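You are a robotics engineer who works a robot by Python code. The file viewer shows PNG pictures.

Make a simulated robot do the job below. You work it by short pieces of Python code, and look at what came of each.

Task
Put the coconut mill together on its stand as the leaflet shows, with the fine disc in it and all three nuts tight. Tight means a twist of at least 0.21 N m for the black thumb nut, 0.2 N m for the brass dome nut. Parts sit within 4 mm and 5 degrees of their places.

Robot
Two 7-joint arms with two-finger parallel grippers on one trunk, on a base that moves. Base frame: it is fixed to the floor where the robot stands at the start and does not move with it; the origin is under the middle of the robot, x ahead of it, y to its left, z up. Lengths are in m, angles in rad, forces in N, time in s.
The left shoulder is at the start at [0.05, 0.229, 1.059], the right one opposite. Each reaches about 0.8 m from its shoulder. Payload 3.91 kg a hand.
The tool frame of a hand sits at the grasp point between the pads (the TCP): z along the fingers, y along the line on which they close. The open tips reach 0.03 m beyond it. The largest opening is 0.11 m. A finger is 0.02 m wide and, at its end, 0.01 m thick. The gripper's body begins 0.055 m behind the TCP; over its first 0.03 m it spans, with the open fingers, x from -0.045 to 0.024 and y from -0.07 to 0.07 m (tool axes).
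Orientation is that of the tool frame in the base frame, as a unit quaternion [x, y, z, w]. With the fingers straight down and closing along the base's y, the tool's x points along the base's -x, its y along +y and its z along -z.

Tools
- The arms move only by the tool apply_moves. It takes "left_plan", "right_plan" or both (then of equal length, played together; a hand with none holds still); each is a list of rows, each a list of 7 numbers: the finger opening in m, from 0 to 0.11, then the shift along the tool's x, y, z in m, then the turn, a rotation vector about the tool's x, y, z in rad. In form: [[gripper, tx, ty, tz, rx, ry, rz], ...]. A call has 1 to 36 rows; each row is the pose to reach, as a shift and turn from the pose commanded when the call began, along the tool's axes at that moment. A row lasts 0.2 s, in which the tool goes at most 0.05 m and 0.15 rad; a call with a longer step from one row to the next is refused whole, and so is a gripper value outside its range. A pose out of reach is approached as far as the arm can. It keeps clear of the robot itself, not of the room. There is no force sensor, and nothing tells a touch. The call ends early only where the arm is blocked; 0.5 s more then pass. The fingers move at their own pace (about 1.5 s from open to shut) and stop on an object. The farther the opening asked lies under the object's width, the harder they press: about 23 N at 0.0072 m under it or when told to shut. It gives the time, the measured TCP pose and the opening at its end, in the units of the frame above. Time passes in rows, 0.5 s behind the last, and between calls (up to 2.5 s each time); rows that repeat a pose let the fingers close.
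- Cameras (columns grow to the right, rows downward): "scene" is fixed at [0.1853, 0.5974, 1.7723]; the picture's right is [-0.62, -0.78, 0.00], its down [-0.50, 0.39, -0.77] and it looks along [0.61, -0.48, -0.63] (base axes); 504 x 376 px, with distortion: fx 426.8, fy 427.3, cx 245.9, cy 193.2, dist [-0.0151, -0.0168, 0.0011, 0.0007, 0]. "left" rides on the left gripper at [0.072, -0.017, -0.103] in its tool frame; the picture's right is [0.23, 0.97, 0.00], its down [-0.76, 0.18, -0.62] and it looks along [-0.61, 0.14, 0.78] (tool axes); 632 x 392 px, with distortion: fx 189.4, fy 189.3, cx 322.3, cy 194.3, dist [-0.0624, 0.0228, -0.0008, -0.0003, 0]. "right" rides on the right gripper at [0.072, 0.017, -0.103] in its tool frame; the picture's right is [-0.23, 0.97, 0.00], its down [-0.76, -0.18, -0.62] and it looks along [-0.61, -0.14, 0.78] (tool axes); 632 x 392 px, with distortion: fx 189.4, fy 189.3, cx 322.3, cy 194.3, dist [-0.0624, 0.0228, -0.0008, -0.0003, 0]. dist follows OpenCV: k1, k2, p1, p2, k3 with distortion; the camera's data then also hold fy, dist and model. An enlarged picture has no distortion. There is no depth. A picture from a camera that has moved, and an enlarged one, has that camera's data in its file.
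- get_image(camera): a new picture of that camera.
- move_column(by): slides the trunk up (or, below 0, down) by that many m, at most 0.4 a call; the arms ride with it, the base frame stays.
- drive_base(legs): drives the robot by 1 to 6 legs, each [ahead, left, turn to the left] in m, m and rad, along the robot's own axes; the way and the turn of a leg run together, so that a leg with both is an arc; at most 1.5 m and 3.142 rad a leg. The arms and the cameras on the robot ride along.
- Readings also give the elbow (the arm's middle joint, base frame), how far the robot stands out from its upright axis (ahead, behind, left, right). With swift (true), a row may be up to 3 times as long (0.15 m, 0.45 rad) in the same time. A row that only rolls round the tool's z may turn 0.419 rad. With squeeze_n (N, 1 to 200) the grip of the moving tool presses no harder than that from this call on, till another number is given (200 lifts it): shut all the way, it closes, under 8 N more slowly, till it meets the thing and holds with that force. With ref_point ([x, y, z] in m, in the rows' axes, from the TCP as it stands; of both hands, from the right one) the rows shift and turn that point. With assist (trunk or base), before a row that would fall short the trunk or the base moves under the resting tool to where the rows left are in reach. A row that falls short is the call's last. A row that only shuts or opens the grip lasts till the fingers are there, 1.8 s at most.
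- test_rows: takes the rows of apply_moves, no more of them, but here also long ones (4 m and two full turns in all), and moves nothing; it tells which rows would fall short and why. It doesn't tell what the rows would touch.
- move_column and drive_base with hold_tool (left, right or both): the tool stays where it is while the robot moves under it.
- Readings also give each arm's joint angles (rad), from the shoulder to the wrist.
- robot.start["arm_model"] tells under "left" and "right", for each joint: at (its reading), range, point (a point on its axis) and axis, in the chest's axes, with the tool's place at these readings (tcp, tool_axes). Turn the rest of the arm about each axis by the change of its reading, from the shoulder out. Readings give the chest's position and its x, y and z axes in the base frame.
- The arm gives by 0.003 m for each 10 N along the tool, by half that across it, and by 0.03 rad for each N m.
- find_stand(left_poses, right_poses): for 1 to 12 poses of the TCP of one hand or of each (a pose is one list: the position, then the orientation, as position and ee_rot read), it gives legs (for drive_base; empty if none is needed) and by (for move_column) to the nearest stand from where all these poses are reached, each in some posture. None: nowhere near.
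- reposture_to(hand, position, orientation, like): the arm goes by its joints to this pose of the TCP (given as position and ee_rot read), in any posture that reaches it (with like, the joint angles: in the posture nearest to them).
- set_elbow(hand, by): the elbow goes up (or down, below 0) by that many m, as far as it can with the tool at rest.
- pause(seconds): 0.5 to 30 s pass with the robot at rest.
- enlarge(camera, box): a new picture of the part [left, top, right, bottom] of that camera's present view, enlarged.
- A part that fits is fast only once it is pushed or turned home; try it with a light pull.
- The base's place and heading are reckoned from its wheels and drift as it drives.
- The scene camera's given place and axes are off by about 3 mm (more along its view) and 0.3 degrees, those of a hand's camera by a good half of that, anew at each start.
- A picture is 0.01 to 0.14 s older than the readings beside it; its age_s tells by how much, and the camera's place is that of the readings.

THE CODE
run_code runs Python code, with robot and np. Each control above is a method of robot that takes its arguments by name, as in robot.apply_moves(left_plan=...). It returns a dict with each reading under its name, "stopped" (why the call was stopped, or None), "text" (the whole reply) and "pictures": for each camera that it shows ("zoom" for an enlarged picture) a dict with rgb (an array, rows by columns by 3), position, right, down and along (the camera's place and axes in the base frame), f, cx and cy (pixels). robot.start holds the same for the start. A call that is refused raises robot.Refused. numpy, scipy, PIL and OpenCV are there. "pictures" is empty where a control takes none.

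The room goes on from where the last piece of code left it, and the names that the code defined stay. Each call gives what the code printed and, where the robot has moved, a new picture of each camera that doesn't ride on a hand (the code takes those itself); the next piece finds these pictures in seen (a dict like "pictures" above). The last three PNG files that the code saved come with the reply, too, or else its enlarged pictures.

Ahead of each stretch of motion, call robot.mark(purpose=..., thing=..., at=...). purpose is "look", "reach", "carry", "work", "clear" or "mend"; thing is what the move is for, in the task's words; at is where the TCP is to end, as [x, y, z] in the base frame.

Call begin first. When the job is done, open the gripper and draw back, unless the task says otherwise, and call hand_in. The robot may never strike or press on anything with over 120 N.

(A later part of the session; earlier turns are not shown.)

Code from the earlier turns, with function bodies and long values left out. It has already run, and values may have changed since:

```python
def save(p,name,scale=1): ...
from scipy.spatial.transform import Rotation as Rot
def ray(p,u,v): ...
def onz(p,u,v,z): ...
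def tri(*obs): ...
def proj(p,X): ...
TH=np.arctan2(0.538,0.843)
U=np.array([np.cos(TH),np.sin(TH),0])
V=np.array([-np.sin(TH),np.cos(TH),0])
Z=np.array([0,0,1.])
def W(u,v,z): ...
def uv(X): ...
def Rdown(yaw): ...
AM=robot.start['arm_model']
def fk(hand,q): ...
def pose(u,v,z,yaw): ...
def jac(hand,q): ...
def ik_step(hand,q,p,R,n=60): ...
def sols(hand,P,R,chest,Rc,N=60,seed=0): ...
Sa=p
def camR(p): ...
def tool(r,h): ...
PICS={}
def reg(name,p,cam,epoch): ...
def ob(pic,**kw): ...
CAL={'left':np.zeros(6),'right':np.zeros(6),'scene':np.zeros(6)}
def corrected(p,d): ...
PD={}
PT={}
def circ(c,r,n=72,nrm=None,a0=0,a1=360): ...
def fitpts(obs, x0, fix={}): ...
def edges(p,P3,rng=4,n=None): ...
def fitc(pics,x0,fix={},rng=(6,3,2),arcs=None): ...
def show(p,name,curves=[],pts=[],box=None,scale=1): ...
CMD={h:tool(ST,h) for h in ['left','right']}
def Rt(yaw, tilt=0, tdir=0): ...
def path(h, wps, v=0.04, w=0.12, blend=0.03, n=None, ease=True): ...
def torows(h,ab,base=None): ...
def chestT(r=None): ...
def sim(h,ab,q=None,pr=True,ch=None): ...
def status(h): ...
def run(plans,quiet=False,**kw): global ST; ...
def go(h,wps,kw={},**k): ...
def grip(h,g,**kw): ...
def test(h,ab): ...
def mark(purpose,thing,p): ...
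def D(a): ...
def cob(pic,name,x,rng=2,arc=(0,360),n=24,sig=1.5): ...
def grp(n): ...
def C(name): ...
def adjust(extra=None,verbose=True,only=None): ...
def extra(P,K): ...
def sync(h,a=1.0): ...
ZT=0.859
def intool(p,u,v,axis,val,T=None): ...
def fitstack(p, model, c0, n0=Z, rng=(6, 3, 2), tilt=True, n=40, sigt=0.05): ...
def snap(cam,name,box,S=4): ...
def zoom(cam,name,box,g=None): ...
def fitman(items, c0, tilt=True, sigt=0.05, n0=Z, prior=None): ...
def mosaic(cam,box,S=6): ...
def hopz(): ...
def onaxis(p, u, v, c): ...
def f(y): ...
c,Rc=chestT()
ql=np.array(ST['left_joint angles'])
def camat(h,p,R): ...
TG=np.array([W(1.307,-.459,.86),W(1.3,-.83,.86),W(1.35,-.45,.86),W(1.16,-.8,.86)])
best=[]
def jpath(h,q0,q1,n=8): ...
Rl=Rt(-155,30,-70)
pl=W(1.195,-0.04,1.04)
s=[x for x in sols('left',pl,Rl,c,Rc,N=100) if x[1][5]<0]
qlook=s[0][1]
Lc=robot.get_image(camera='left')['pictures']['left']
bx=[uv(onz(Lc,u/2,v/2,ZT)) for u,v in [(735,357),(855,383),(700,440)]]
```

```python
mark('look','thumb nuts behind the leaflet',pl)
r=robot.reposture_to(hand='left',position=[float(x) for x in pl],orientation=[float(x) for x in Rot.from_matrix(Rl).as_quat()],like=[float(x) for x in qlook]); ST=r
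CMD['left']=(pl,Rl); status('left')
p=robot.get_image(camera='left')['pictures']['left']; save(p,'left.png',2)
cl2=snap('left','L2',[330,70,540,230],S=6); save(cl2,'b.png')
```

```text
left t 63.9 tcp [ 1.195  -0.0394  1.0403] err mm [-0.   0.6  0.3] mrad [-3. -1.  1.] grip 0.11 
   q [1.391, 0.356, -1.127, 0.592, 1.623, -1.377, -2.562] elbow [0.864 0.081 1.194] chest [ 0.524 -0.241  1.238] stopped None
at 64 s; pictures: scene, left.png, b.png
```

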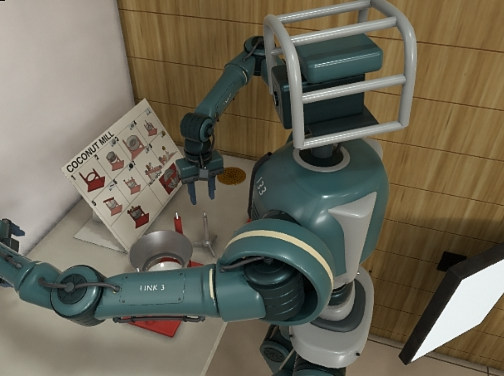

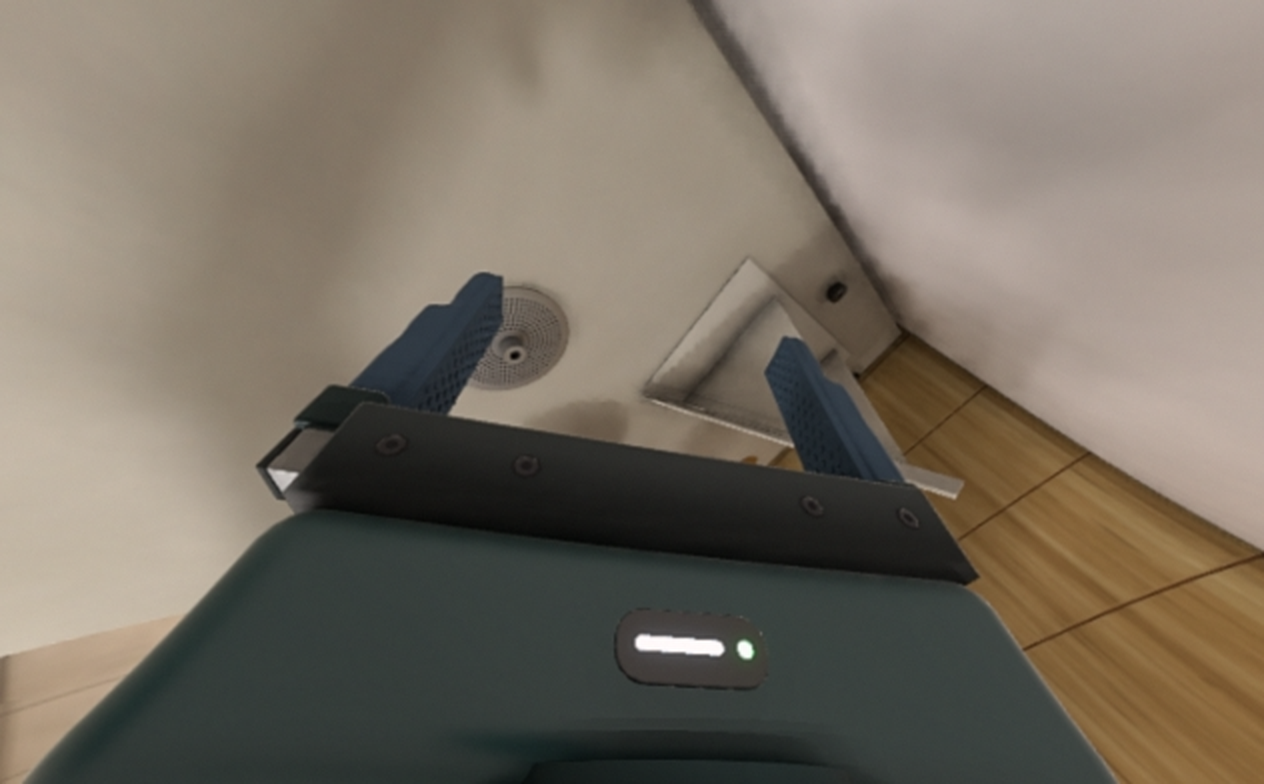

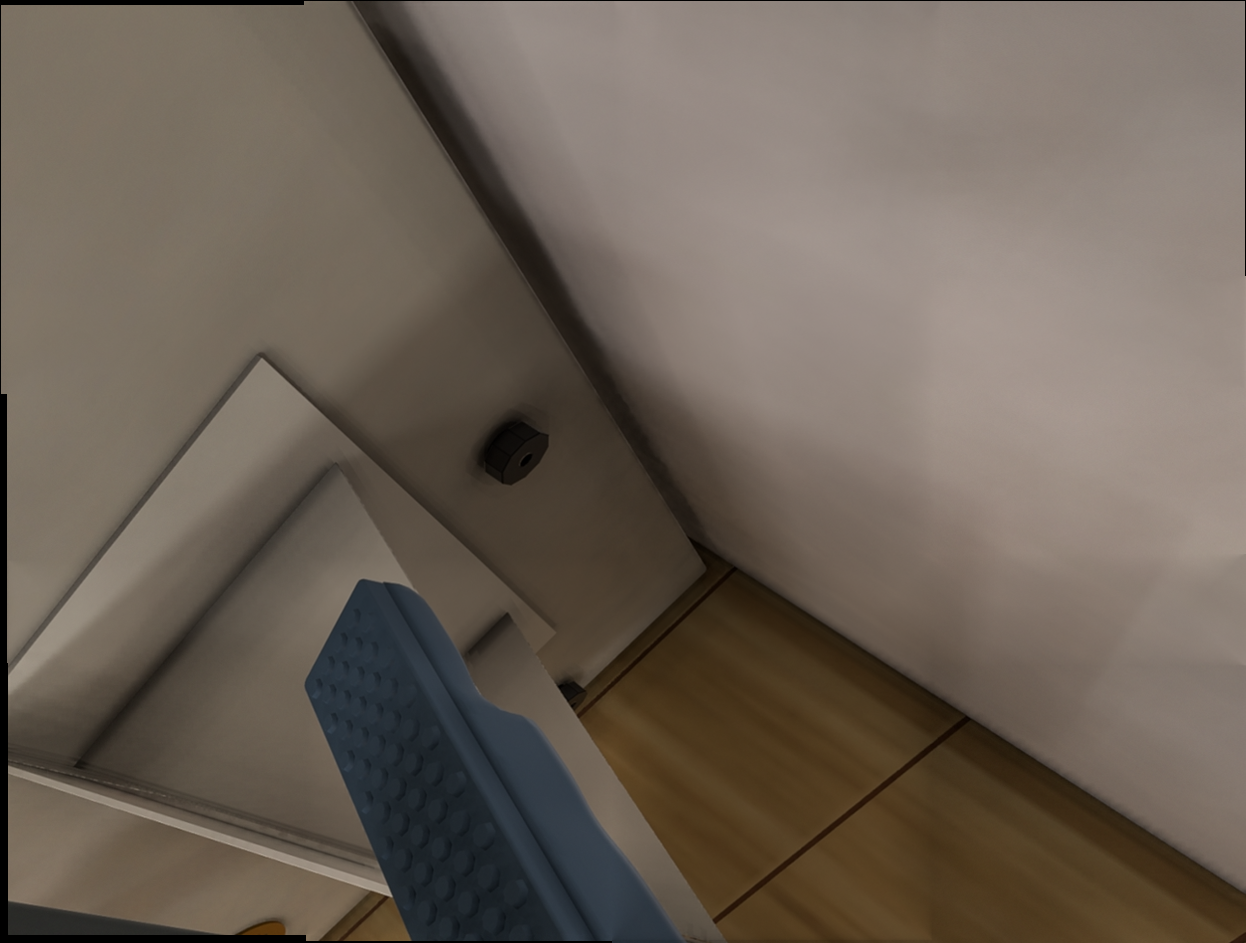

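```python
za=zoom('left','L2a',[395,130,455,168],'L2'); save(za,'a.png',2)
zb=zoom('left','L2b',[400,160,480,210],'L2'); save(zb,'b.png',2)
zc=snap('left','L2c',[215,125,345,215],S=6); PICS['L2c']['grp']='L2'; save(zc,'c.png',1.5)
print([ (n,PICS[n]['rgb'].shape) for n in ['L2','L2c']])
for n,(u,v,z) in dict(nutA=(526,459,.874),nutB=(568,688,.874),footL=(262,355,.861),footR=(555,631,.861),fin1=(337,464,.861),fin1f=(78,766,.861),fin2=(508,613,.861),tc=(706,570,.859),e1=(352,3,.859),e2=(560,335,.859),e3=(590,682,.859)).items(): print(n,uv(onz(cl2,u,v,z)))
```

```text
[('L2', (943, 1246, 3)), ('L2c', (537, 781, 3))]
nutA [ 1.2954 -0.4575  0.874 ]
nutB [ 1.2266 -0.7463  0.874 ]
footL [ 1.2549 -0.2724  0.861 ]
footR [ 1.249  -0.6855  0.861 ]
fin1 [ 1.243  -0.3571  0.861 ]
fin1f [ 1.0684 -0.3561  0.861 ]
fin2 [ 1.2398 -0.6073  0.861 ]
tc [ 1.3421 -0.8183  0.859 ]
e1 [ 1.3383 -0.2081  0.859 ]
e2 [ 1.3399 -0.4303  0.859 ]
e3 [ 1.2384 -0.8215  0.859 ]
at 64 s; pictures: a.png, b.png, c.png
```

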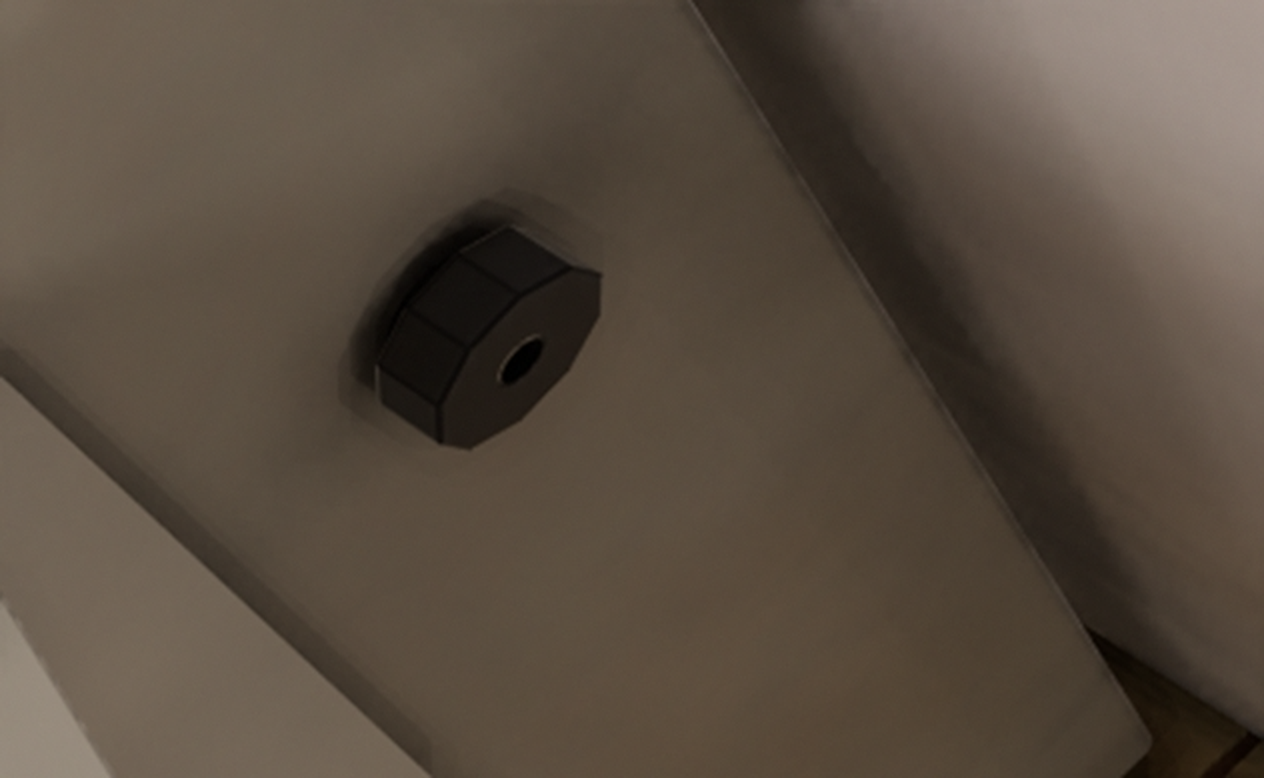

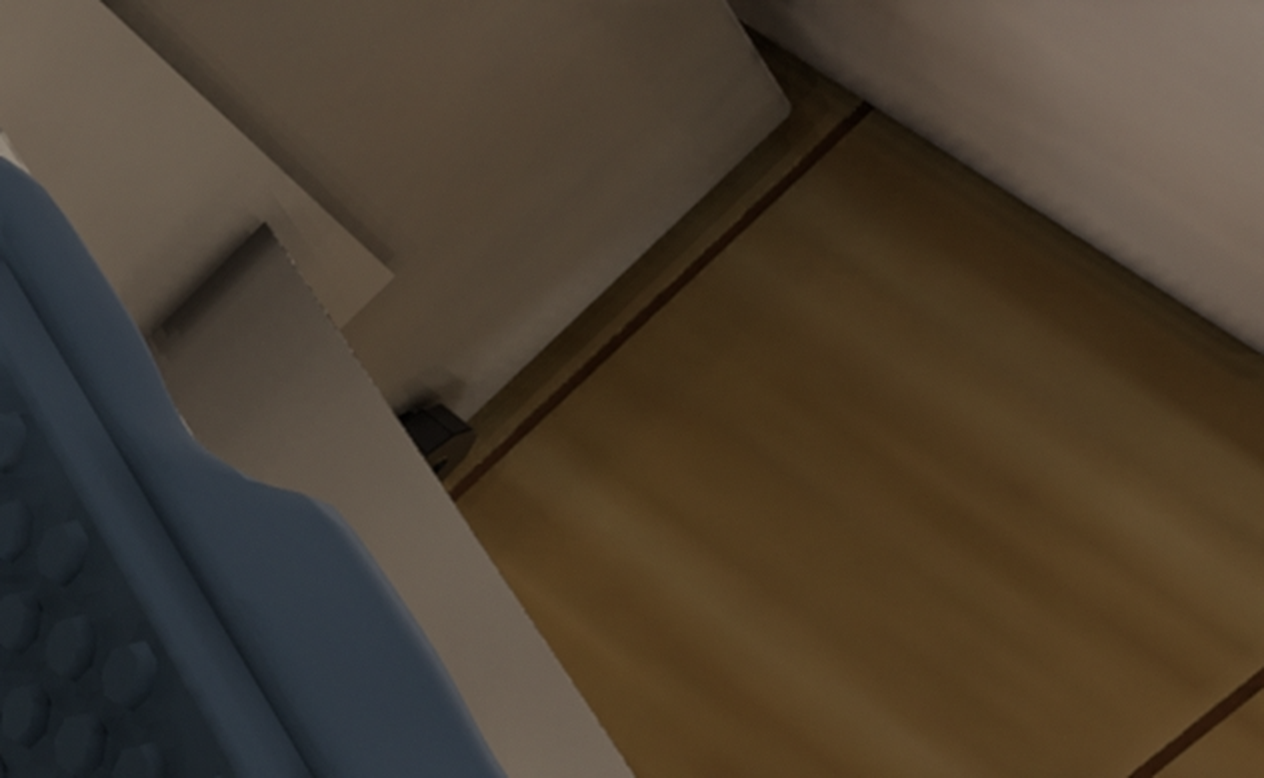

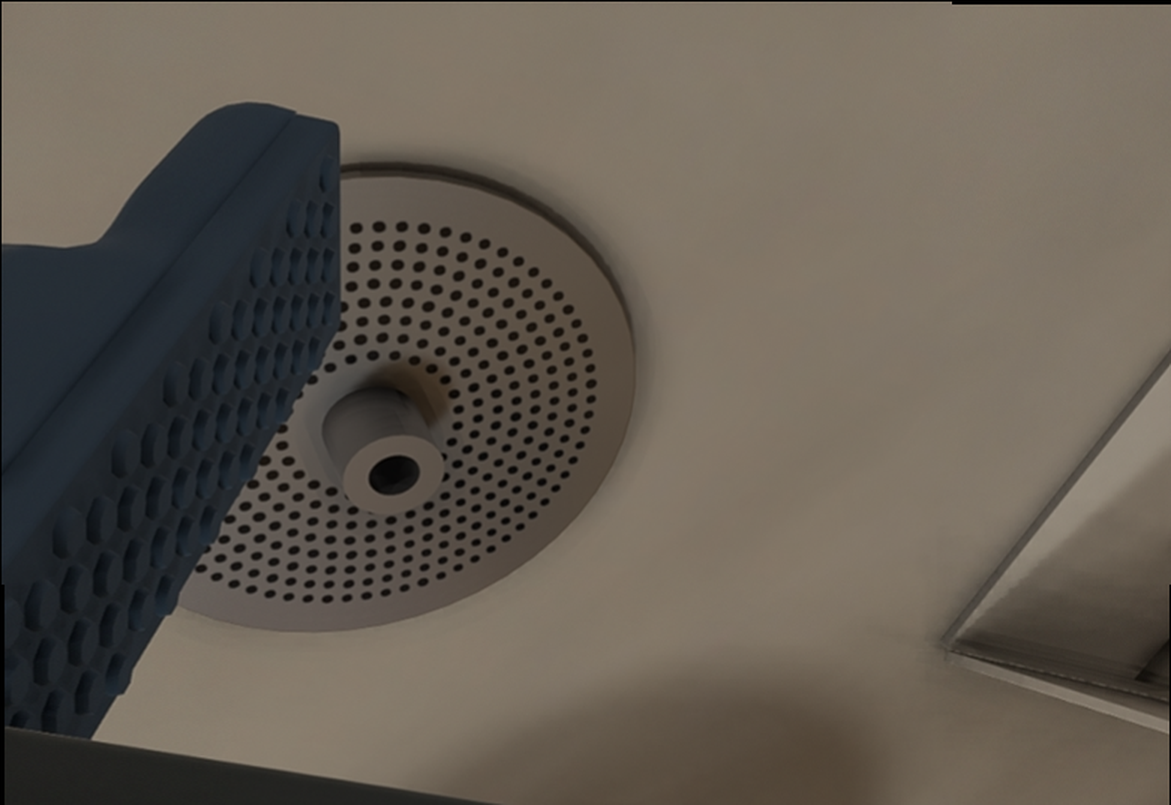

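```python
ob('L2c',fine=(394/1.5,475/1.5),lfBL=(948/1.5,655/1.5,3))
ob('L2',footL=(262,357,2),fin1=(337,464,2),wc2=(968,717,2)); ob('L1',fin1=(538,790,3)); ob('M0',wc2=(482,52,3))
ob('L2a',nutA=(521/2,360/2))
PT.pop('footL',None)
adjust(extra,only=['studL','studR','fine','footL','fin1','wc2','lfBL','lfTL','crh'])
cl2=C('L2');za=C('L2a');zb=C('L2b');zc=C('L2c')
wc=uv(PT['wc2']); print('corner low',onaxis(cl2,735,568,wc),onaxis(cl2,1245,893,wc))
def onplane(p,u,v,n,d0):
    o,d=ray(p,u,v); return o+d*(d0-o@n)/(d@n)
oct_=[(600,275),(572,265),(518,297),(467,348),(440,405),(441,441),(470,449),(522,419),(571,370),(601,315)]
for z in (.873,.875):
    P=np.array([uv(onz(za,u/2,v/2,z)) for u,v in oct_]); c0=uv(onz(za,521/2,360/2,z)); print(z,c0,np.linalg.norm(P-c0,axis=1).round(4),np.degrees(np.arctan2(*(P-c0).T[1::-1])).round(0))
top=uv(onz(za,518/2,297/2,.874)); print('height',onaxis(za,460/2,252/2,top))
print('nutB',uv(onz(zb,436/2,472/2,.874)),uv(onz(zb,475/2,430/2,.874)),uv(onz(zb,437/2,403/2,.860)))
print('wood wall by R1 groove',[uv(onplane(C('R1'),u,v,V,wc[1])) for u,v in [(0,668),(765,1268),(8,143),(830,1030)]])
print('wood wall by M0 groove',[uv(onplane(C('M0'),u,v,V,wc[1])) for u,v in [(482,52),(1868,287),(725,308),(1868,533)]])
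print('hub',fitpts([(zc,np.array([(343,478),(445,470),(400,435),(385,514)])/1.5)],[1.09,-.093,.8765,.009],fix={2:uv(PT['fine'])[2]}),fitpts([(zc,np.array([(369,477),(420,472),(397,455),(391,495)])/1.5)],[1.09,-.093,.8765,.009],fix={2:uv(PT['fine'])[2]}))
```

```text
rms 0.61 cost 41.0
  big ('R1', 'sNL', 1801, 39, 1.2) [-2.0063  3.4522]
  big ('R3', 'bl1', 1283, 845, 2) [-0.0469  3.1279]
left [ 0.  -0.1  0.3  0.3  0.5  0.6]
right [-0.3 -1.9 -1.7 -1.3  0.1 -0.7]
scene [ 6.3  7.4 -0.8  2.6 -5.5 -4.7]
 pd L2 [ 0.2 -0.4 -0.1  0.8  0.9  0.7]
 pd R1 [-0.4 -0.5 -0.3 -0.7  0.  -0.7]
 pd R2 [ 0.1 -1.   0.2  0.9  0.6  0.9]
 pd R3 [ 0.   0.4  0.5 -2.1 -0.6  0.5]
 pd R7 [ 0.1  0.1 -0.   1.1  0.8 -0.7]
 pd R9 [ 0.   0.4 -1.2 -0.6 -0.7 -0.7]
crh [ 1.0607 -0.7706  0.868 ]
fin1 [ 1.2449 -0.351   0.8647]
fine [ 1.0886 -0.0933  0.8773]
footL [ 1.2561 -0.2712  0.8621]
lfBL [ 1.0661 -0.2693  0.8637]
lfTL [ 1.2215 -0.277   1.1196]
studL [ 0.892  -0.0892  1.0649]
studR [ 0.8931 -0.2772  1.0649]
wc2 [ 1.3591 -0.8444  1.0259]
corner low (np.float64(0.8642887325062123), array(-0.0001)) (np.float64(1.1721936190686837), array(0.0005))
0.873 [ 1.2973 -0.4594  0.873 ] [0.0135 0.0141 0.014  0.0147 0.0138 0.0136 0.0136 0.0133 0.0139 0.0137] [  -0.   35.   72.  106.  141.  175. -149. -109.  -74.  -38.]
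0.875 [ 1.2968 -0.4552  0.875 ] [0.0134 0.014  0.0138 0.0146 0.0137 0.0135 0.0135 0.0132 0.0138 0.0136] [  -0.   35.   72.  106.  141.  175. -149. -109.  -74.  -38.]
height (np.float64(0.8636554668564814), array(0.0007))
nutB [ 1.2204 -0.784   0.874 ] [ 1.2347 -0.7808  0.874 ] [ 1.2342 -0.7874  0.86  ]
wood wall by R1 groove [array([ 0.8689, -0.8444,  1.0294]), array([ 1.3   , -0.8444,  1.0292]), array([ 0.7022, -0.8444,  0.8684]), array([ 1.2291, -0.8444,  0.8657])]
wood wall by M0 groove [array([ 1.3593, -0.8444,  1.0262]), array([ 0.4978, -0.8444,  1.0306]), array([ 1.2072, -0.8444,  0.8683]), array([ 0.4696, -0.8444,  0.8698])]
hub (array([ 1.0885, -0.0935,  0.8773,  0.0089]), 0.049238646244067) (array([ 1.0884, -0.0934,  0.8773,  0.0045]), 0.008574899939523418)
at 64 s; pictures: none, as the robot has not moved
```

```python
def boxpts(lo,hi,step=0.006):
    lo,hi=np.array(lo,float),np.array(hi,float); g=[np.linspace(a,b,max(2,int(np.ceil((b-a)/step))+1)) for a,b in zip(lo,hi)]
    P=np.stack(np.meshgrid(*g,indexing='ij'),-1).reshape(-1,3); on=(np.isclose(P,lo)|np.isclose(P,hi)).sum(1); return P,on
def edgepts(lo,hi,step=0.004): P,on=boxpts(lo,hi,step); return P[on>=2]
def ringpts(r,z,n=36): a=np.linspace(0,2*np.pi,n,endpoint=False); return np.c_[r*np.cos(a),r*np.sin(a),np.full(n,z)]
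def campts(h,step=0.004):
    sg=1 if h=='right' else -1; A=np.array([[-.23*sg,.973,0],[-.76,-.18*sg,-.623],[-.607,-.143*sg,.781]])
    return np.array([.072,.017*sg,-.103])+edgepts([-.0125,-.0125,-.022],[.0125,.0125,.001],step)@A
def handedges(h,g):
    return np.vstack([edgepts([-.024,-.06,-.108],[.024,.06,-.055]),edgepts([-.045,-.015,-.115],[-.024,.015,-.075]),campts(h),ringpts(.036,-.135),ringpts(.036,-.112),
       edgepts([-.01,g/2,0],[.01,g/2+.01,.03]),edgepts([-.01,-g/2-.01,0],[.01,-g/2,.03])])
Ta=(np.array([0.9381,0.2765,1.2681]),Rot.from_quat([-0.285,0.959,-0.001,0.0]).as_matrix())
p=corrected(Sa,CAL['scene']); show(p,'a.png',[Ta[0]+handedges('right',.11)@Ta[1].T],scale=2.5)
s=zoom('scene','tmp',[160,70,260,210]); t,R=tool(ST,'right'); c,Rc=chestT()
def armpts(h,q,ch=None):
    c,Rc=ch or chestT(); p,R,pts,axs=fk(h,q); return c+pts@Rc.T,axs@Rc.T
def ringat(c0,n,r):
    e1=np.cross(n,[.3,.2,.9]); e1/=np.linalg.norm(e1); e2=np.cross(n,e1); a=np.linspace(0,2*np.pi,40); return c0+r*(np.outer(np.cos(a),e1)+np.outer(np.sin(a),e2))
P,A=armpts('right',ST['right_joint angles'])
show(s,'b.png',[t+handedges('right',.04)@R.T,ringat(P[5]+A[5]*.035,A[5],.04),ringat(P[5]-A[5]*.035,A[5],.04)],pts=[P[5]],scale=2.5)
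s=zoom('scene','tmp',[0,190,260,376]); P,A=armpts('left',ST['left_joint angles']); fa=(P[5]-P[3]);fa/=np.linalg.norm(fa); ua=P[3]-P[1]; ua/=np.linalg.norm(ua)
show(s,'c.png',[ringat(P[3]+(P[5]-P[3])*k,fa,.04) for k in (.3,.5,.7)]+[ringat(P[1]+(P[3]-P[1])*k,ua,.05) for k in (.3,.5,.7)]+[ringat(P[3]+A[3]*.04,A[3],.05),ringat(P[3]-A[3]*.04,A[3],.05)],pts=[P[3],P[5]],scale=2.5)
```

```text
at 64 s; pictures: a.png, b.png, c.png
```

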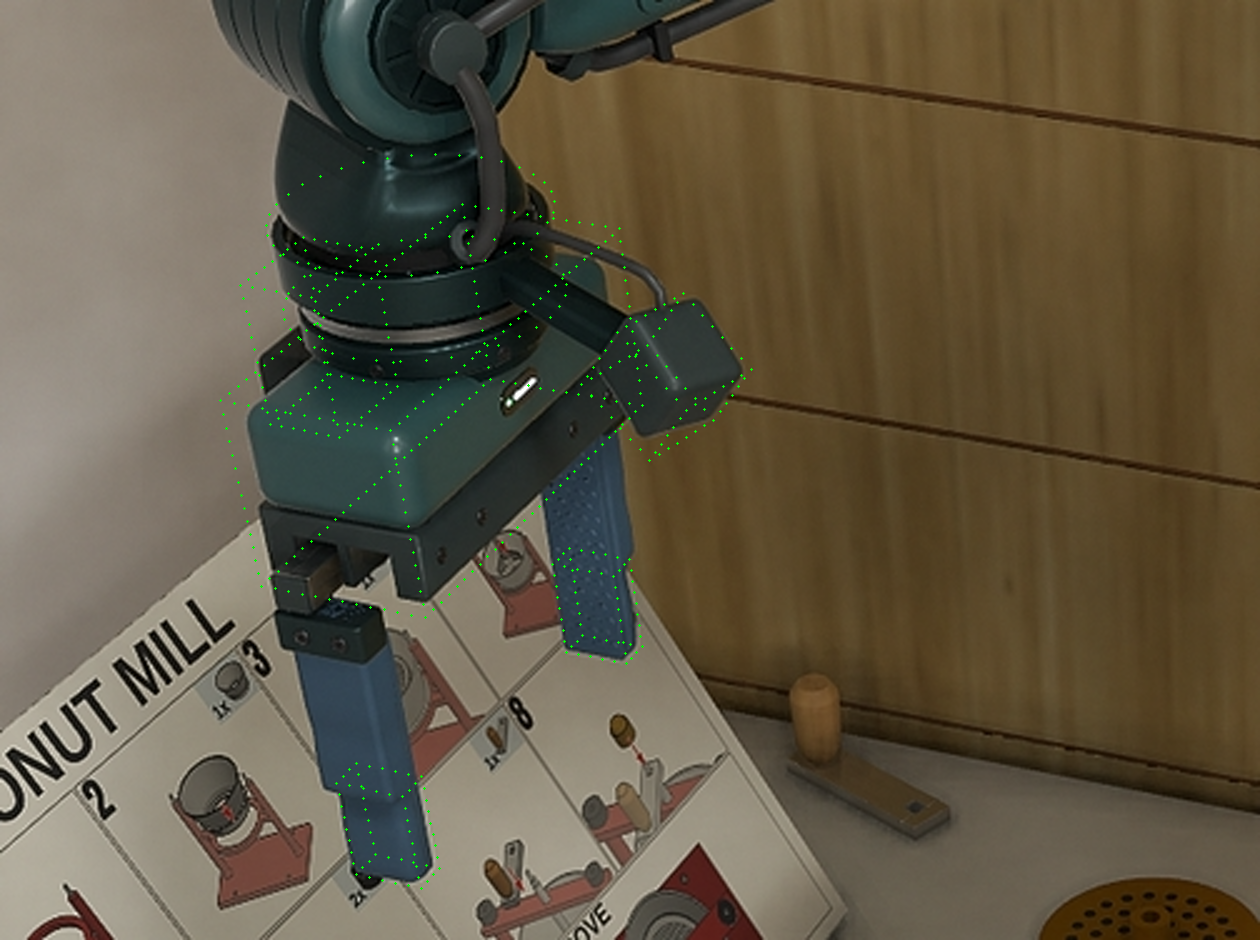

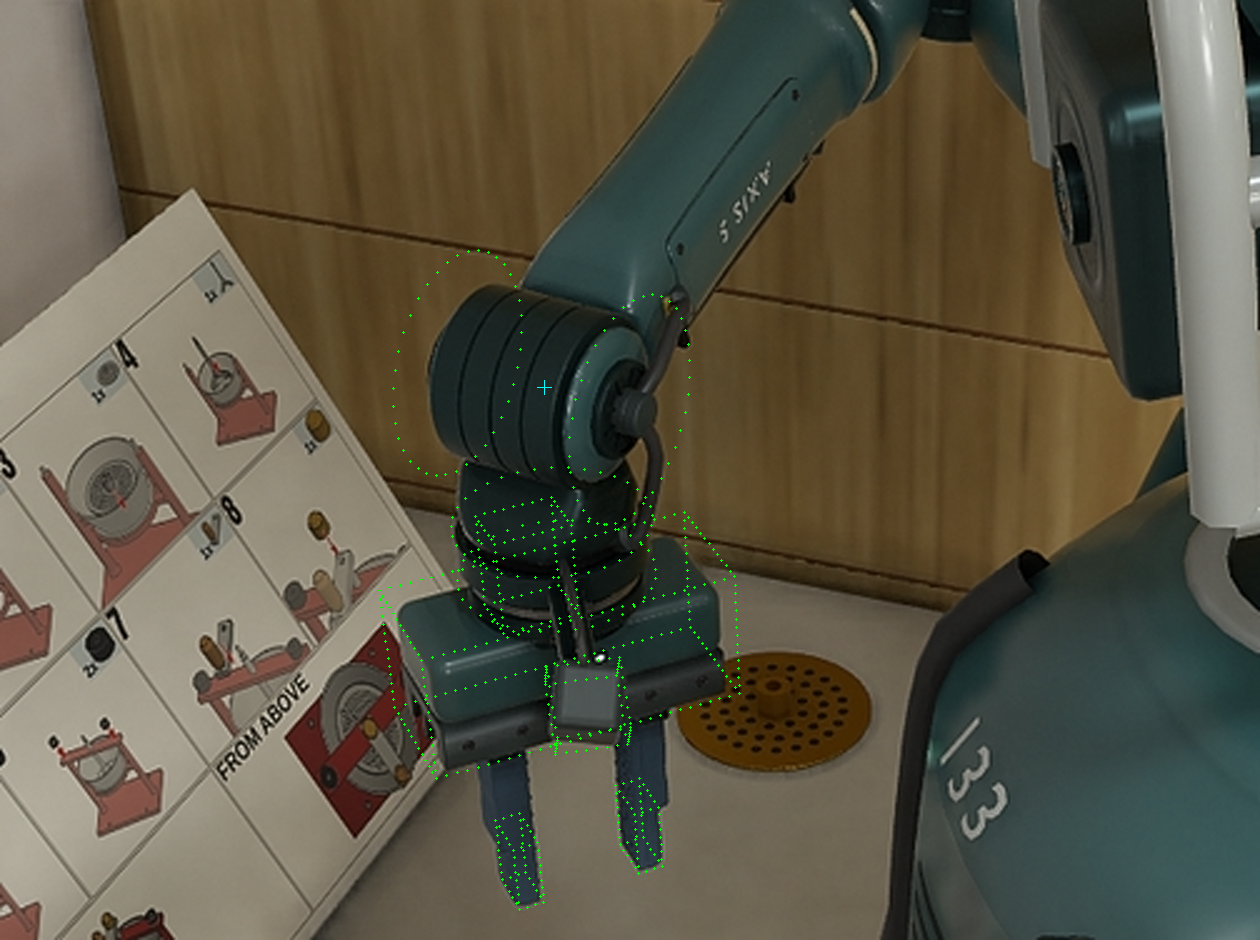

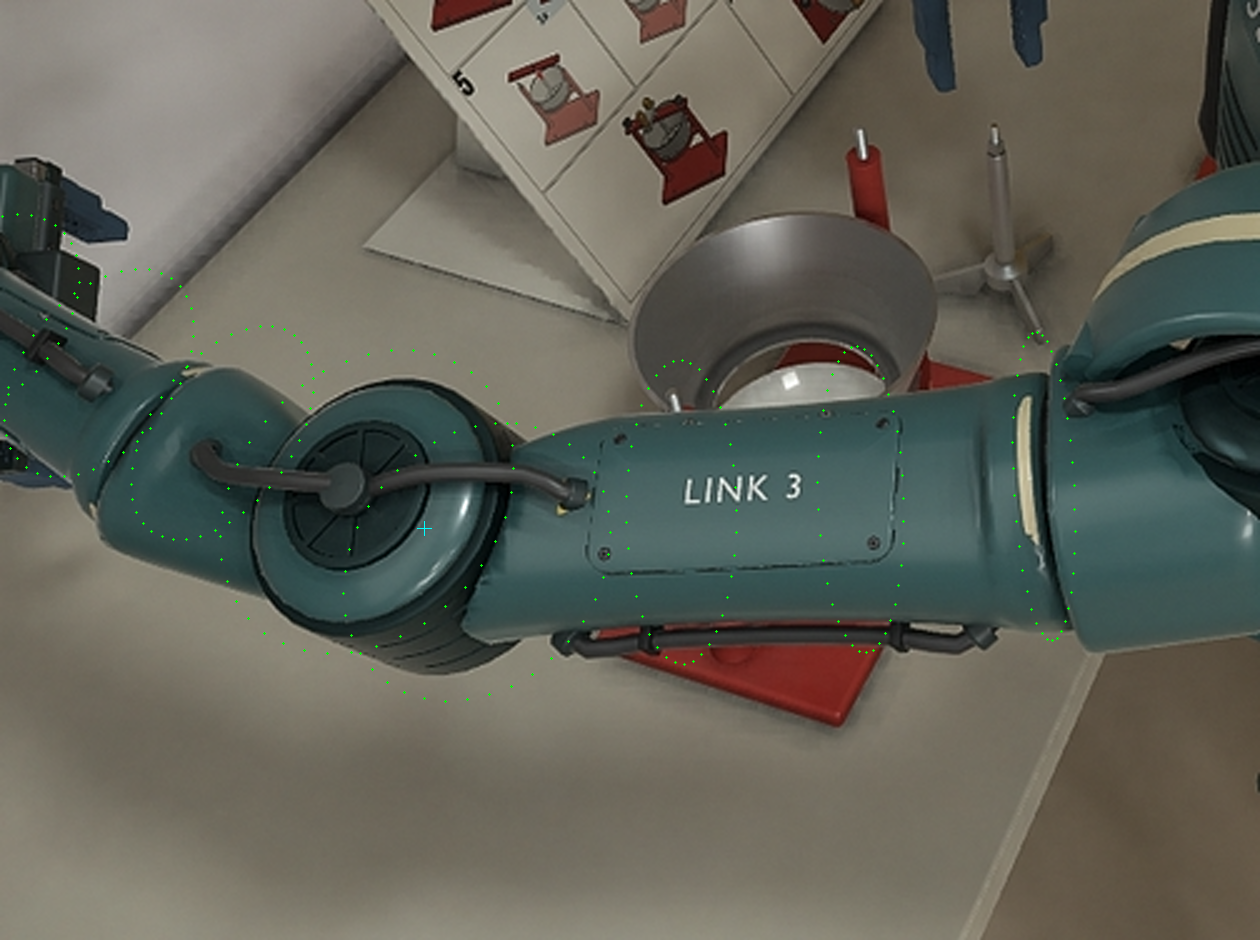

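```python
print('fin edge',[uv(onplane(C('L1'),u,v,V,-.351)) for u,v in [(538,790),(460,807),(383,823)]],[uv(onplane(C('M0'),u,v,V,-.351)) for u,v in [(233,780),(236,718)]])
print('fin edge L2',[uv(onplane(cl2,u,v,V,-.353)) for u,v in [(337,464),(410,585)]],[uv(onplane(cl2,u,v,V,-.605)) for u,v in [(508,613),(720,935)]])
Lraw=robot.get_image(camera='left')['pictures']['left']; Lraw=corrected(Lraw,CAL['left']+PD['L2'])
print('top corner',[uv(onplane(Lraw,u/2,v/2,V,-.272)) for u,v in [(963,483),(955,499),(905,463)]])
z=zoom('left','L2d',[420,200,500,265],'L2'); save(z,'a.png',2)
```

```text
fin edge [array([ 1.2453, -0.351 ,  0.8658]), array([ 1.2307, -0.351 ,  0.9119]), array([ 1.2181, -0.351 ,  0.9502])] [array([ 1.2411, -0.351 ,  0.8678]), array([ 1.2268, -0.351 ,  0.9148])]
fin edge L2 [array([ 1.2448, -0.353 ,  0.8632]), array([ 1.2263, -0.353 ,  0.9238])] [array([ 1.2419, -0.605 ,  0.8617]), array([ 1.1839, -0.605 ,  1.0562])]
top corner [array([ 1.2238, -0.272 ,  1.1187]), array([ 1.2129, -0.272 ,  1.1231]), array([ 1.2086, -0.272 ,  1.0882])]
at 64 s; pictures: a.png
```

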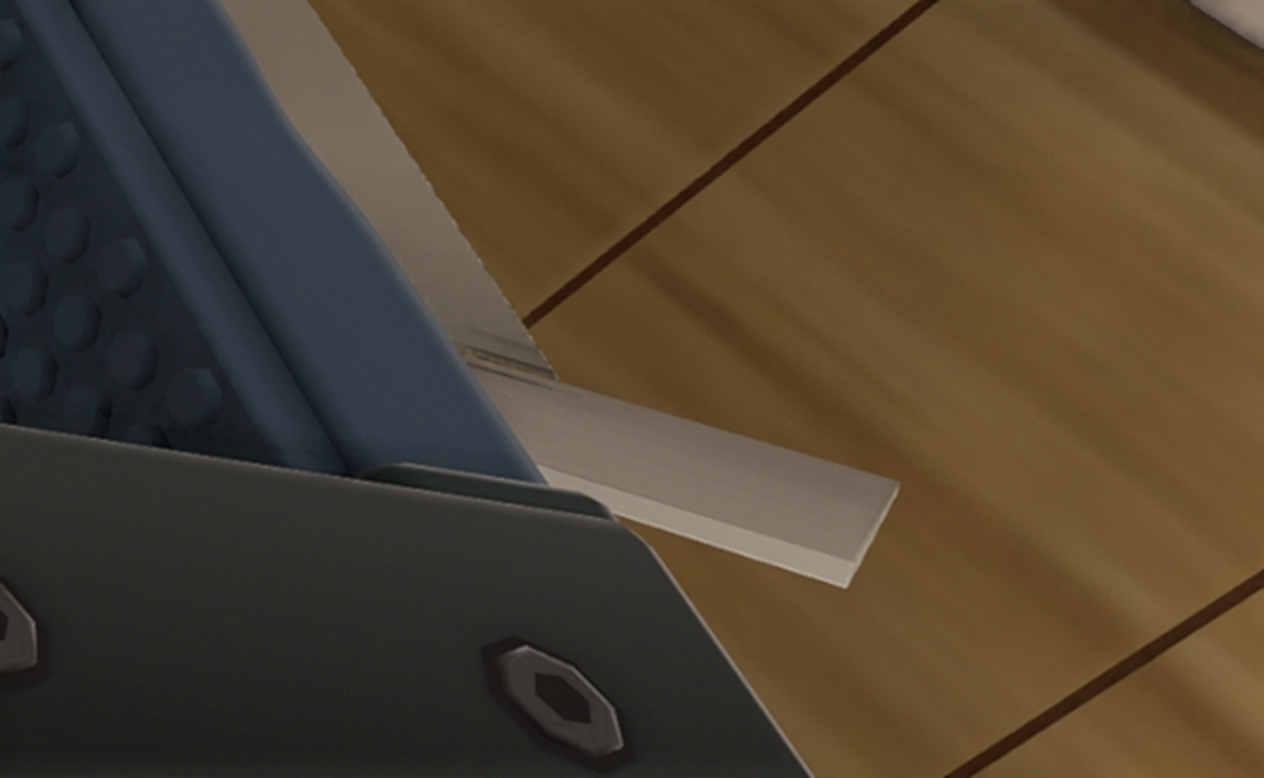

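```python
st=snap('scene','St',[235,130,400,376],S=3); save(st,'a.png',1.5); print(st['rgb'].shape)
p=robot.get_image(camera='right')['pictures']['right']; save(p,'right.png',2)
show(C('R3'),'b.png',box=[200,550,1000,1250],scale=1.5)
```

```text
(738, 504, 3)
at 64 s; pictures: a.png, right.png, b.png
```

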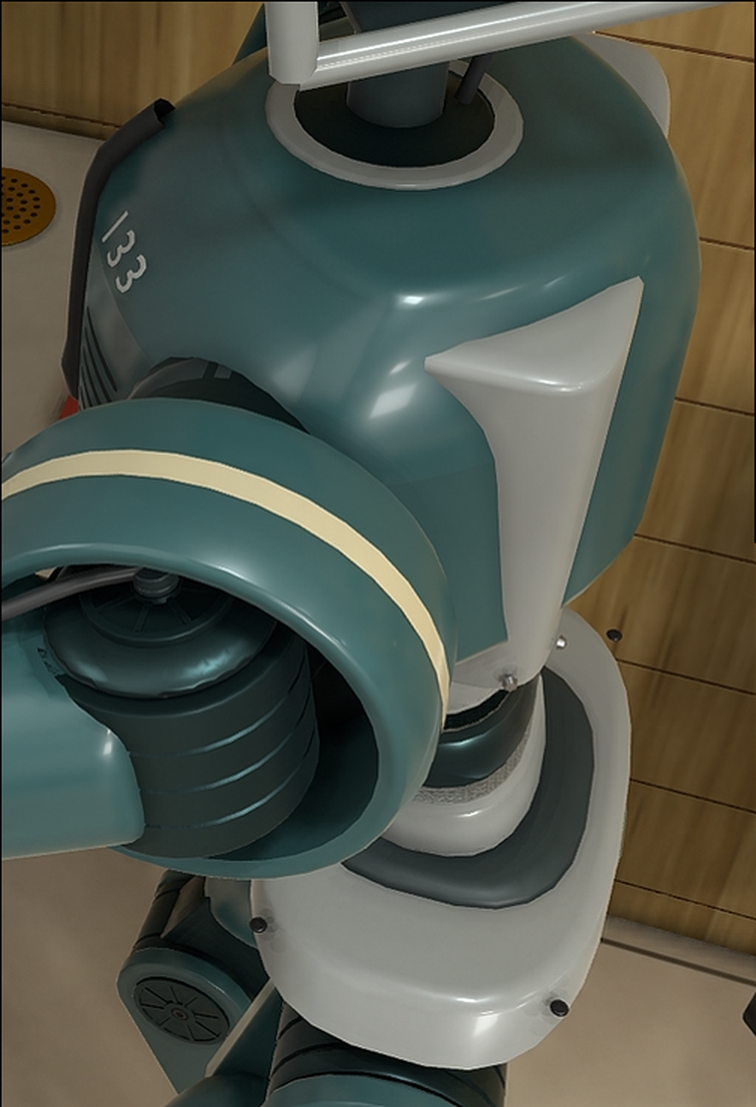

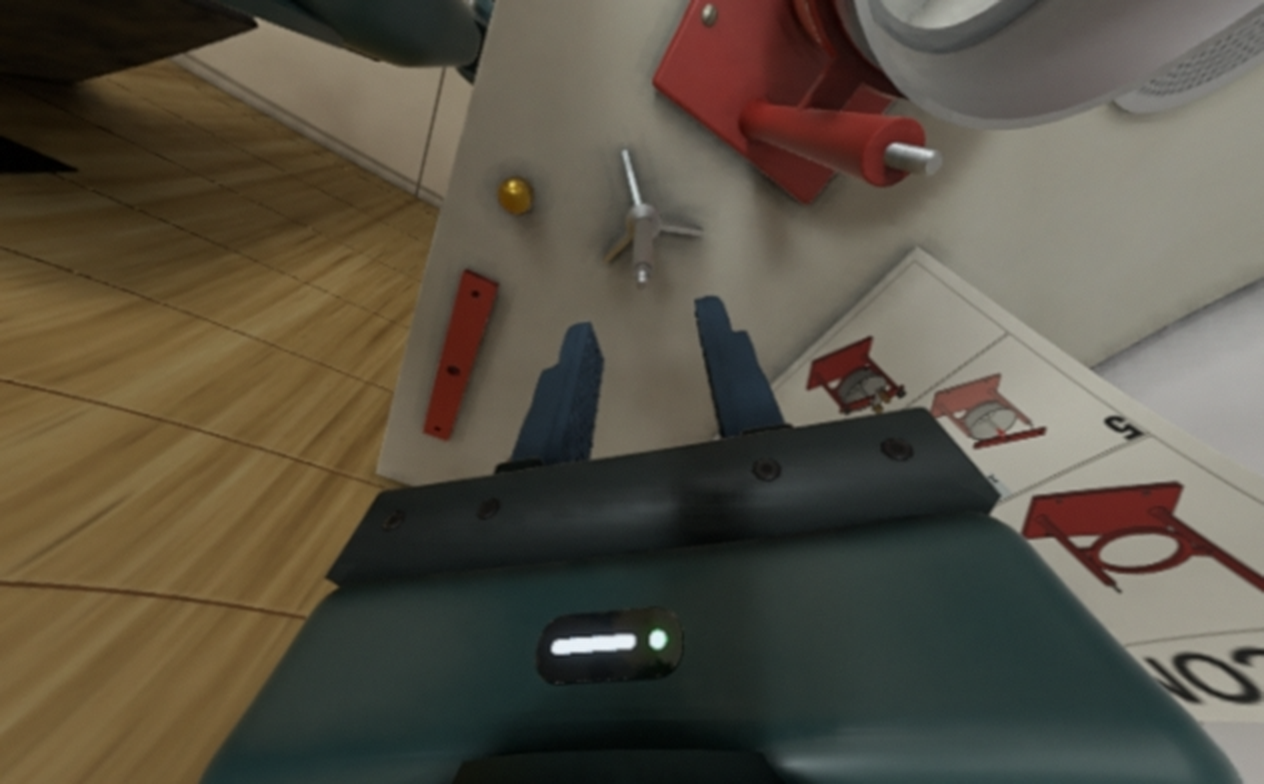

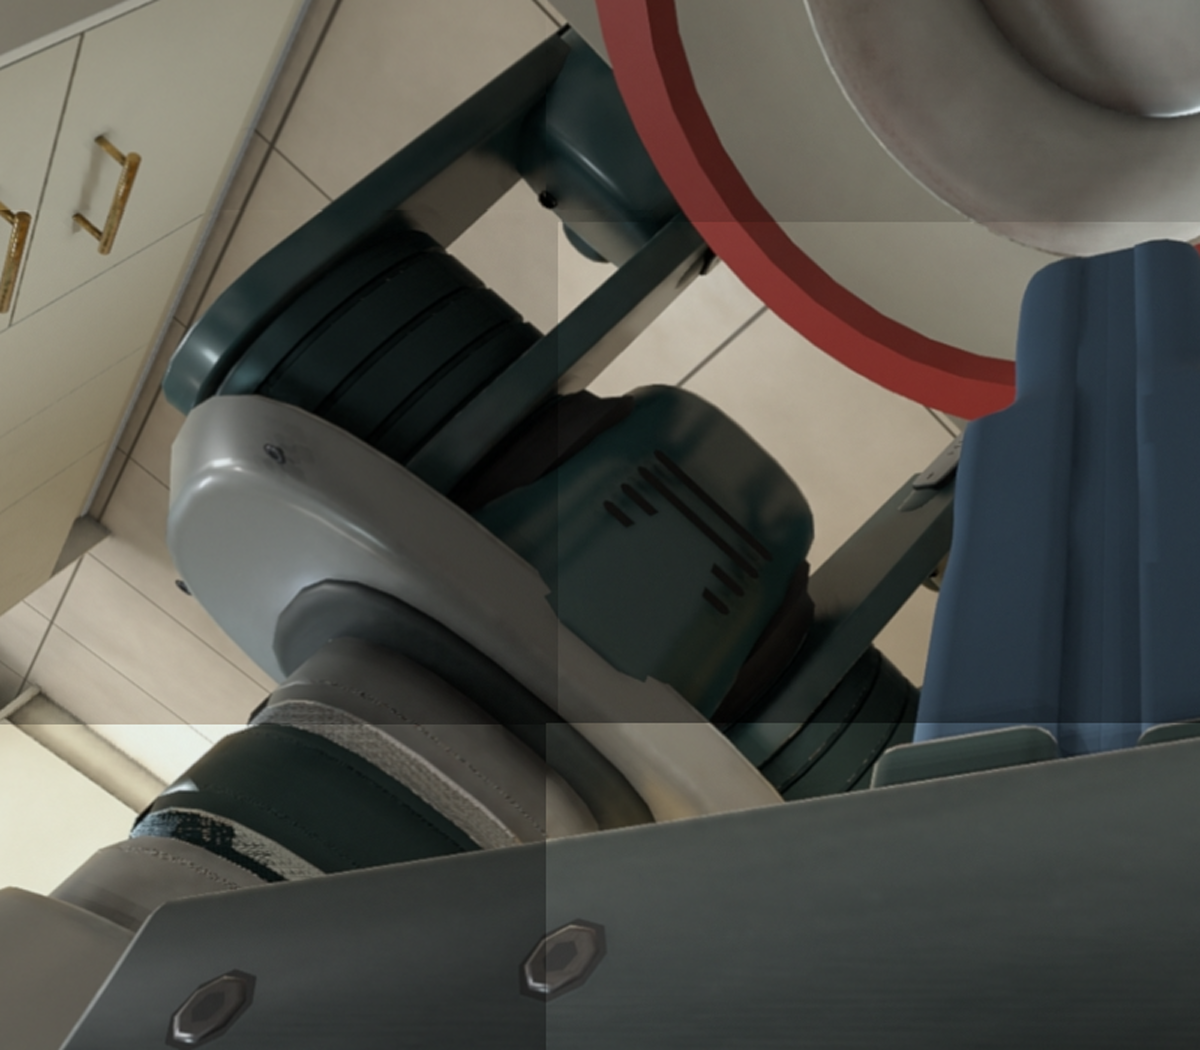

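```python
c,Rc=chestT(); r3=C('R3')
for a,b in [((259,925),(275,453)),((559,1008),(182,587))]:
    X,e=tri((st,a[0]/1.5,a[1]/1.5),(r3,200+b[0]/1.5,550+b[1]/1.5)); print('bolt',Rc.T@(X-c),X[2],e)
hz=0.9
def inch(X): return Rc.T@(X-c)
for z in (.88,.9):
    print(z,[inch(onz(st,u/1.5,v/1.5,z)).round(3) for u,v in [(300,960),(400,1000),(490,1010),(570,960),(620,830),(630,700)]])
# planes of symmetry
print('front mid',[inch(onplane(r3,200+u/1.5,550+v/1.5,Rc[:,1],c@Rc[:,1])).round(3) for u,v in [(760,440),(690,545),(595,650),(530,695),(430,790)]])
print('chest front',[inch(onplane(st,u/1.5,v/1.5,Rc[:,1],c@Rc[:,1])).round(3) for u,v in [(165,105),(90,170),(65,370),(650,500)]])
```

```text
bolt [ 0.0282  0.1203 -0.3011] 0.9366985787822135 [0. 0.]
bolt [-0.1151  0.1208 -0.296 ] 0.9417890679632349 [0. 0.]
0.88 [array([ 0.009,  0.097, -0.358]), array([-0.044,  0.103, -0.358]), array([-0.088,  0.093, -0.358]), array([-0.122,  0.053, -0.358]), array([-0.138, -0.035, -0.358]), array([-0.134, -0.127, -0.358])]
0.9 [array([ 0.007,  0.109, -0.338]), array([-0.044,  0.115, -0.338]), array([-0.087,  0.106, -0.338]), array([-0.12 ,  0.066, -0.338]), array([-0.136, -0.02 , -0.338]), array([-0.132, -0.109, -0.338])]
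front mid [array([-0.01 , -0.   , -0.475]), array([ 0.061,  0.   , -0.364]), array([ 0.059,  0.   , -0.307]), array([-0.001, -0.   , -0.305]), array([-0.038,  0.   , -0.267])]
chest front [array([ 0.125, -0.   ,  0.08 ]), array([0.158, 0.   , 0.039]), array([ 0.169, -0.   , -0.082]), array([-0.104, -0.   , -0.08 ])]
at 64 s; pictures: none, as the robot has not moved
```

```python
def seg(a,b,st=0.004): a,b=np.array(a,float),np.array(b,float); return np.linspace(a,b,max(2,int(np.linalg.norm(b-a)/st)+1))
def quad(a,b,c_,d,st=0.012): return np.vstack([seg(p,q,st) for p,q in zip(np.linspace(a,d,26),np.linspace(b,c_,26))]+[seg(a,b),seg(b,c_),seg(c_,d),seg(d,a)])
def cylp(u,v,r,z0,z1): 
    a=np.linspace(0,2*np.pi,max(8,int(r*600)),endpoint=False); return np.vstack([np.c_[u+r*np.cos(a),v+r*np.sin(a),np.full(len(a),z)] for z in np.linspace(z0,z1,max(1,int((z1-z0)/.01)+1))])
LEAF=np.vstack([quad([1.064,-.269,.862],[1.057,-.689,.862],[1.214,-.692,1.122],[1.220,-.272,1.122]),seg([1.07,-.269,.862],[1.226,-.272,1.119]),seg([1.226,-.272,1.119],[1.22,-.692,1.119]),seg([1.063,-.689,.862],[1.22,-.692,1.119]),
   quad([1.07,-.351,.862],[1.246,-.351,.862],[1.186,-.351,1.056],[1.185,-.351,1.056]),seg([1.246,-.357,.862],[1.186,-.357,1.056]),seg([1.243,-.605,.862],[1.184,-.605,1.056]),seg([1.256,-.271,.862],[1.25,-.688,.862]),seg([1.256,-.271,.862],[1.066,-.269,.862])])
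STAND=np.vstack([cylp(.892,-.089,.011,.87,1.046),cylp(.893,-.277,.011,.87,1.046),cylp(.892,-.089,.004,1.05,1.066),cylp(.893,-.277,.004,1.05,1.066),cylp(.893,-.183,.076,1.018,1.018),cylp(.893,-.183,.068,.96,.97),quad([.825,-.07,.872],[.825,-.296,.872],[.962,-.296,.872],[.962,-.07,.872],.02)])
def sdbox(P,lo,hi):
    c_=(np.array(lo)+hi)/2; h=(np.array(hi)-lo)/2; q=np.abs(P-c_)-h; return np.linalg.norm(np.maximum(q,0),axis=1)+np.minimum(q.max(1),0)
def corners(lo,hi): return np.array([[x,y,z] for x in (lo[0],hi[0]) for y in (lo[1],hi[1]) for z in (lo[2],hi[2])])
def handparts(h,g):
    sg=1 if h=='right' else -1; A=np.array([[-.23*sg,.973,0],[-.76,-.18*sg,-.623],[-.607,-.143*sg,.781]]); I=np.eye(3); O=np.zeros(3)
    return [('body',O,I,[-.024,-.056,-.102],[.024,.056,-.055]),('bump',O,I,[-.045,-.025,-.095],[-.024,.025,-.055]),('cam',np.array([.072,.017*sg,-.103]),A,[-.0125,-.0125,-.024],[.0125,.0125,.001]),
      ('stalk',O,I,[.024,min(0,.024*sg)-.004,-.13],[.07,max(0,.024*sg)+.004,-.105]),
      ('f1',O,I,[-.01,g/2,-.055],[.01,g/2+.016,.003]),('f2',O,I,[-.01,-g/2-.016,-.055],[.01,-g/2,.003]),('t1',O,I,[-.01,g/2,.003],[.01,g/2+.01,.03]),('t2',O,I,[-.01,-g/2-.01,.003],[.01,-g/2,.03])]
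B2T=np.array([U,V,Z])
def planes(P): return np.stack([1.357-P[:,0],P[:,1]+.844,np.where(P[:,0]>.70,P[:,2]-ZT,1)],1)
def clear_hand(h,p,R,g,pts):
    # p,R in table frame
    Q=(pts-p)@R; Q=Q[np.linalg.norm(Q-[0,0,-.06],axis=1)<.22]; out={}
    for n,o,A,lo,hi in handparts(h,g):
        out[n]=sdbox((Q-o)@A.T,lo,hi).min() if len(Q) else 0.1
        pl=planes(p+(o+corners(lo,hi)@A)@R.T).min(0); out[n+'-wall']=pl[:2].min(); out[n+'-table']=pl[2]
    return out
def capsule(a,b,r,pts):
    d=b-a; t=np.clip((pts-a)@d/(d@d),0,1); return min(np.linalg.norm(pts-a-np.outer(t,d),axis=1).min(),planes(np.array([a,b])).min())-r
def clear_arm(h,q,ch,pts):
    c_,Rc_=ch; p,R,P,A=fk(h,q); T=B2T@Rc_; P=B2T@c_+P@T.T; A=A@T.T; p=B2T@c_+T@p; R=T@R
    return p,R,{'flange':capsule(p-R[:,2]*.125,P[5],.036,pts),'wrist':capsule(P[5]-A[5]*.014,P[5]+A[5]*.014,.036,pts),'fore':capsule(P[4],P[5],.036,pts),'elbow':capsule(P[3],P[4],.05,pts),'upper':capsule(P[2],P[3],.046,pts)}
def chest_at(u,v,hd,z): return W(u,v,z),Rot.from_euler('z',TH+np.radians(hd)).as_matrix()
HIP=np.array([[.065,.07],[.065,-.07],[.05,.16],[.05,-.16],[-.11,.16],[-.11,-.16],[-.14,.1],[-.14,-.1]])
def hipgap(u,hd): a=np.radians(hd); return .727-(u+HIP@[np.cos(a),-np.sin(a)]).max()
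from scipy.optimize import minimize
NA=np.array([1.297,-.458,.867]); OB=np.vstack([LEAF,STAND]); lim=np.array(AM['left']['range'])
def evalx(x,g=0.04):
    ch=chest_at(x[0],x[1],np.degrees(x[2]),x[3]); p,R,ca=clear_arm('left',x[4:11],ch,OB); ca.update(clear_hand('left',p,R,g,OB)); return p,R,ca
def optimise(x0):
    cache={}
    def E(x):
        k=x.tobytes()
        if k not in cache: cache[k]=evalx(x)
        return cache[k]
    def ineq(x):
        p,R,ca=E(x); n=R.T@(NA-p); out=[]
        for k,v in ca.items():
            if k in('t1-table','t2-table'): out.append(v-0.002)
            elif k[:1] in 'ft' and k.endswith('table') and k[1] in '12': out.append(v-0.002)
            elif k in('fore','elbow','upper','wrist'): out.append(v-x[11]-0.005)
            else: out.append(v-x[11])
        out+=[hipgap(x[0],np.degrees(x[2]))-.02,.004-n[0],n[0]+.004,.004-n[1],n[1]+.004,.027-n[2],n[2]-.012,.1*(.1-R[2,1]),.1*(R[2,1]+.1)]
        return np.array(out)*100
    bd=[(.4,.7),(-.5,.1),(-1.7,.3),(1.15,1.27)]+[(a+.12,b-.12) for a,b in lim]+[(-.1,.1)]; bd[7]=(.3,2.4)
    s=minimize(lambda x:-100*x[11],x0,method='SLSQP',bounds=bd,constraints=[{'type':'ineq','fun':ineq}],options=dict(maxiter=80,eps=1e-5)); return s.x,ineq(s.x).min()
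import time; t0=time.time()
for hd,vb,th_,yaw in [(-60,-.2,55,90),(-60,-.2,55,-90),(-80,-.1,50,90)]:
    ch=chest_at(.535,vb,hd,1.2); R=Rt(yaw,th_,-90); p=W(*NA)-R[:,2]*.02-U*.03
    s=sols('left',p,R,*ch,N=30)
    if not s: print('none'); continue
    x,v=optimise(np.r_[.535,vb,np.radians(hd),1.2,s[0][1],-.01]); p,R,ca=evalx(x)
    print(yaw,'clear %.4f viol %.2f'%(x[11],v),'base',x[:2],np.degrees(x[2]).round(),x[3].round(3),'q',x[4:11].round(2),'\n  tcp',p,'z',R[:,2].round(2),'y',R[:,1].round(2),'x',R[:,0].round(2),'\n  ',{k:round(v,3) for k,v in ca.items() if v<.03},time.time()-t0)
```

```text
90 clear 0.1000 viol -84.80 base [ 0.7   -0.458] 13.0 1.15 q [-1.03 -0.28  2.45  2.4  -2.74  1.88  2.88] 
  tcp [ 0.2879 -0.137   1.157 ] z [-0.91  0.11 -0.4 ] y [-0.4  -0.47  0.79] x [ 0.1  -0.88 -0.47] 
   {} 4.6483235359191895
-90 clear -0.0049 viol -0.17 base [ 0.5372 -0.1299] -76.0 1.17 q [ 0.44  1.13 -0.17  0.83  1.68 -1.09 -1.03] 
  tcp [ 1.2917 -0.443   0.89  ] z [-0.02 -0.66 -0.75] y [ 1.   -0.02 -0.  ] x [ 0.02  0.75 -0.66] 
   {'flange': np.float64(0.026), 'wrist': np.float64(0.019), 'fore': np.float64(0.005), 'upper': np.float64(0.013), 'body': np.float64(0.017), 'body-wall': np.float64(0.007), 'f1-wall': np.float64(0.028), 'f1-table': np.float64(0.022), 'f2': np.float64(0.019), 'f2-table': np.float64(0.022), 't1-table': np.float64(0.002), 't2': np.float64(0.008), 't2-table': np.float64(0.002)} 7.109055757522583
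90 clear 0.0188 viol -33.67 base [ 0.5219 -0.1437] -51.0 1.221 q [ 0.54  1.34 -0.46  1.15 -0.51  0.35 -0.54] 
  tcp [ 1.375  -0.192   1.1417] z [ 0.6  -0.79 -0.09] y [-0.54 -0.49  0.68] x [0.59 0.36 0.73] 
   {'flange': np.float64(0.021), 'body-wall': np.float64(-0.029), 'bump-wall': np.float64(0.016), 'cam-wall': np.float64(-0.024), 'stalk-wall': np.float64(-0.011), 'f1-wall': np.float64(-0.015), 'f2-wall': np.float64(-0.045), 't1-wall': np.float64(-0.031), 't2-wall': np.float64(-0.058)} 10.588775873184204
at 64 s; pictures: none, as the robot has not moved
```

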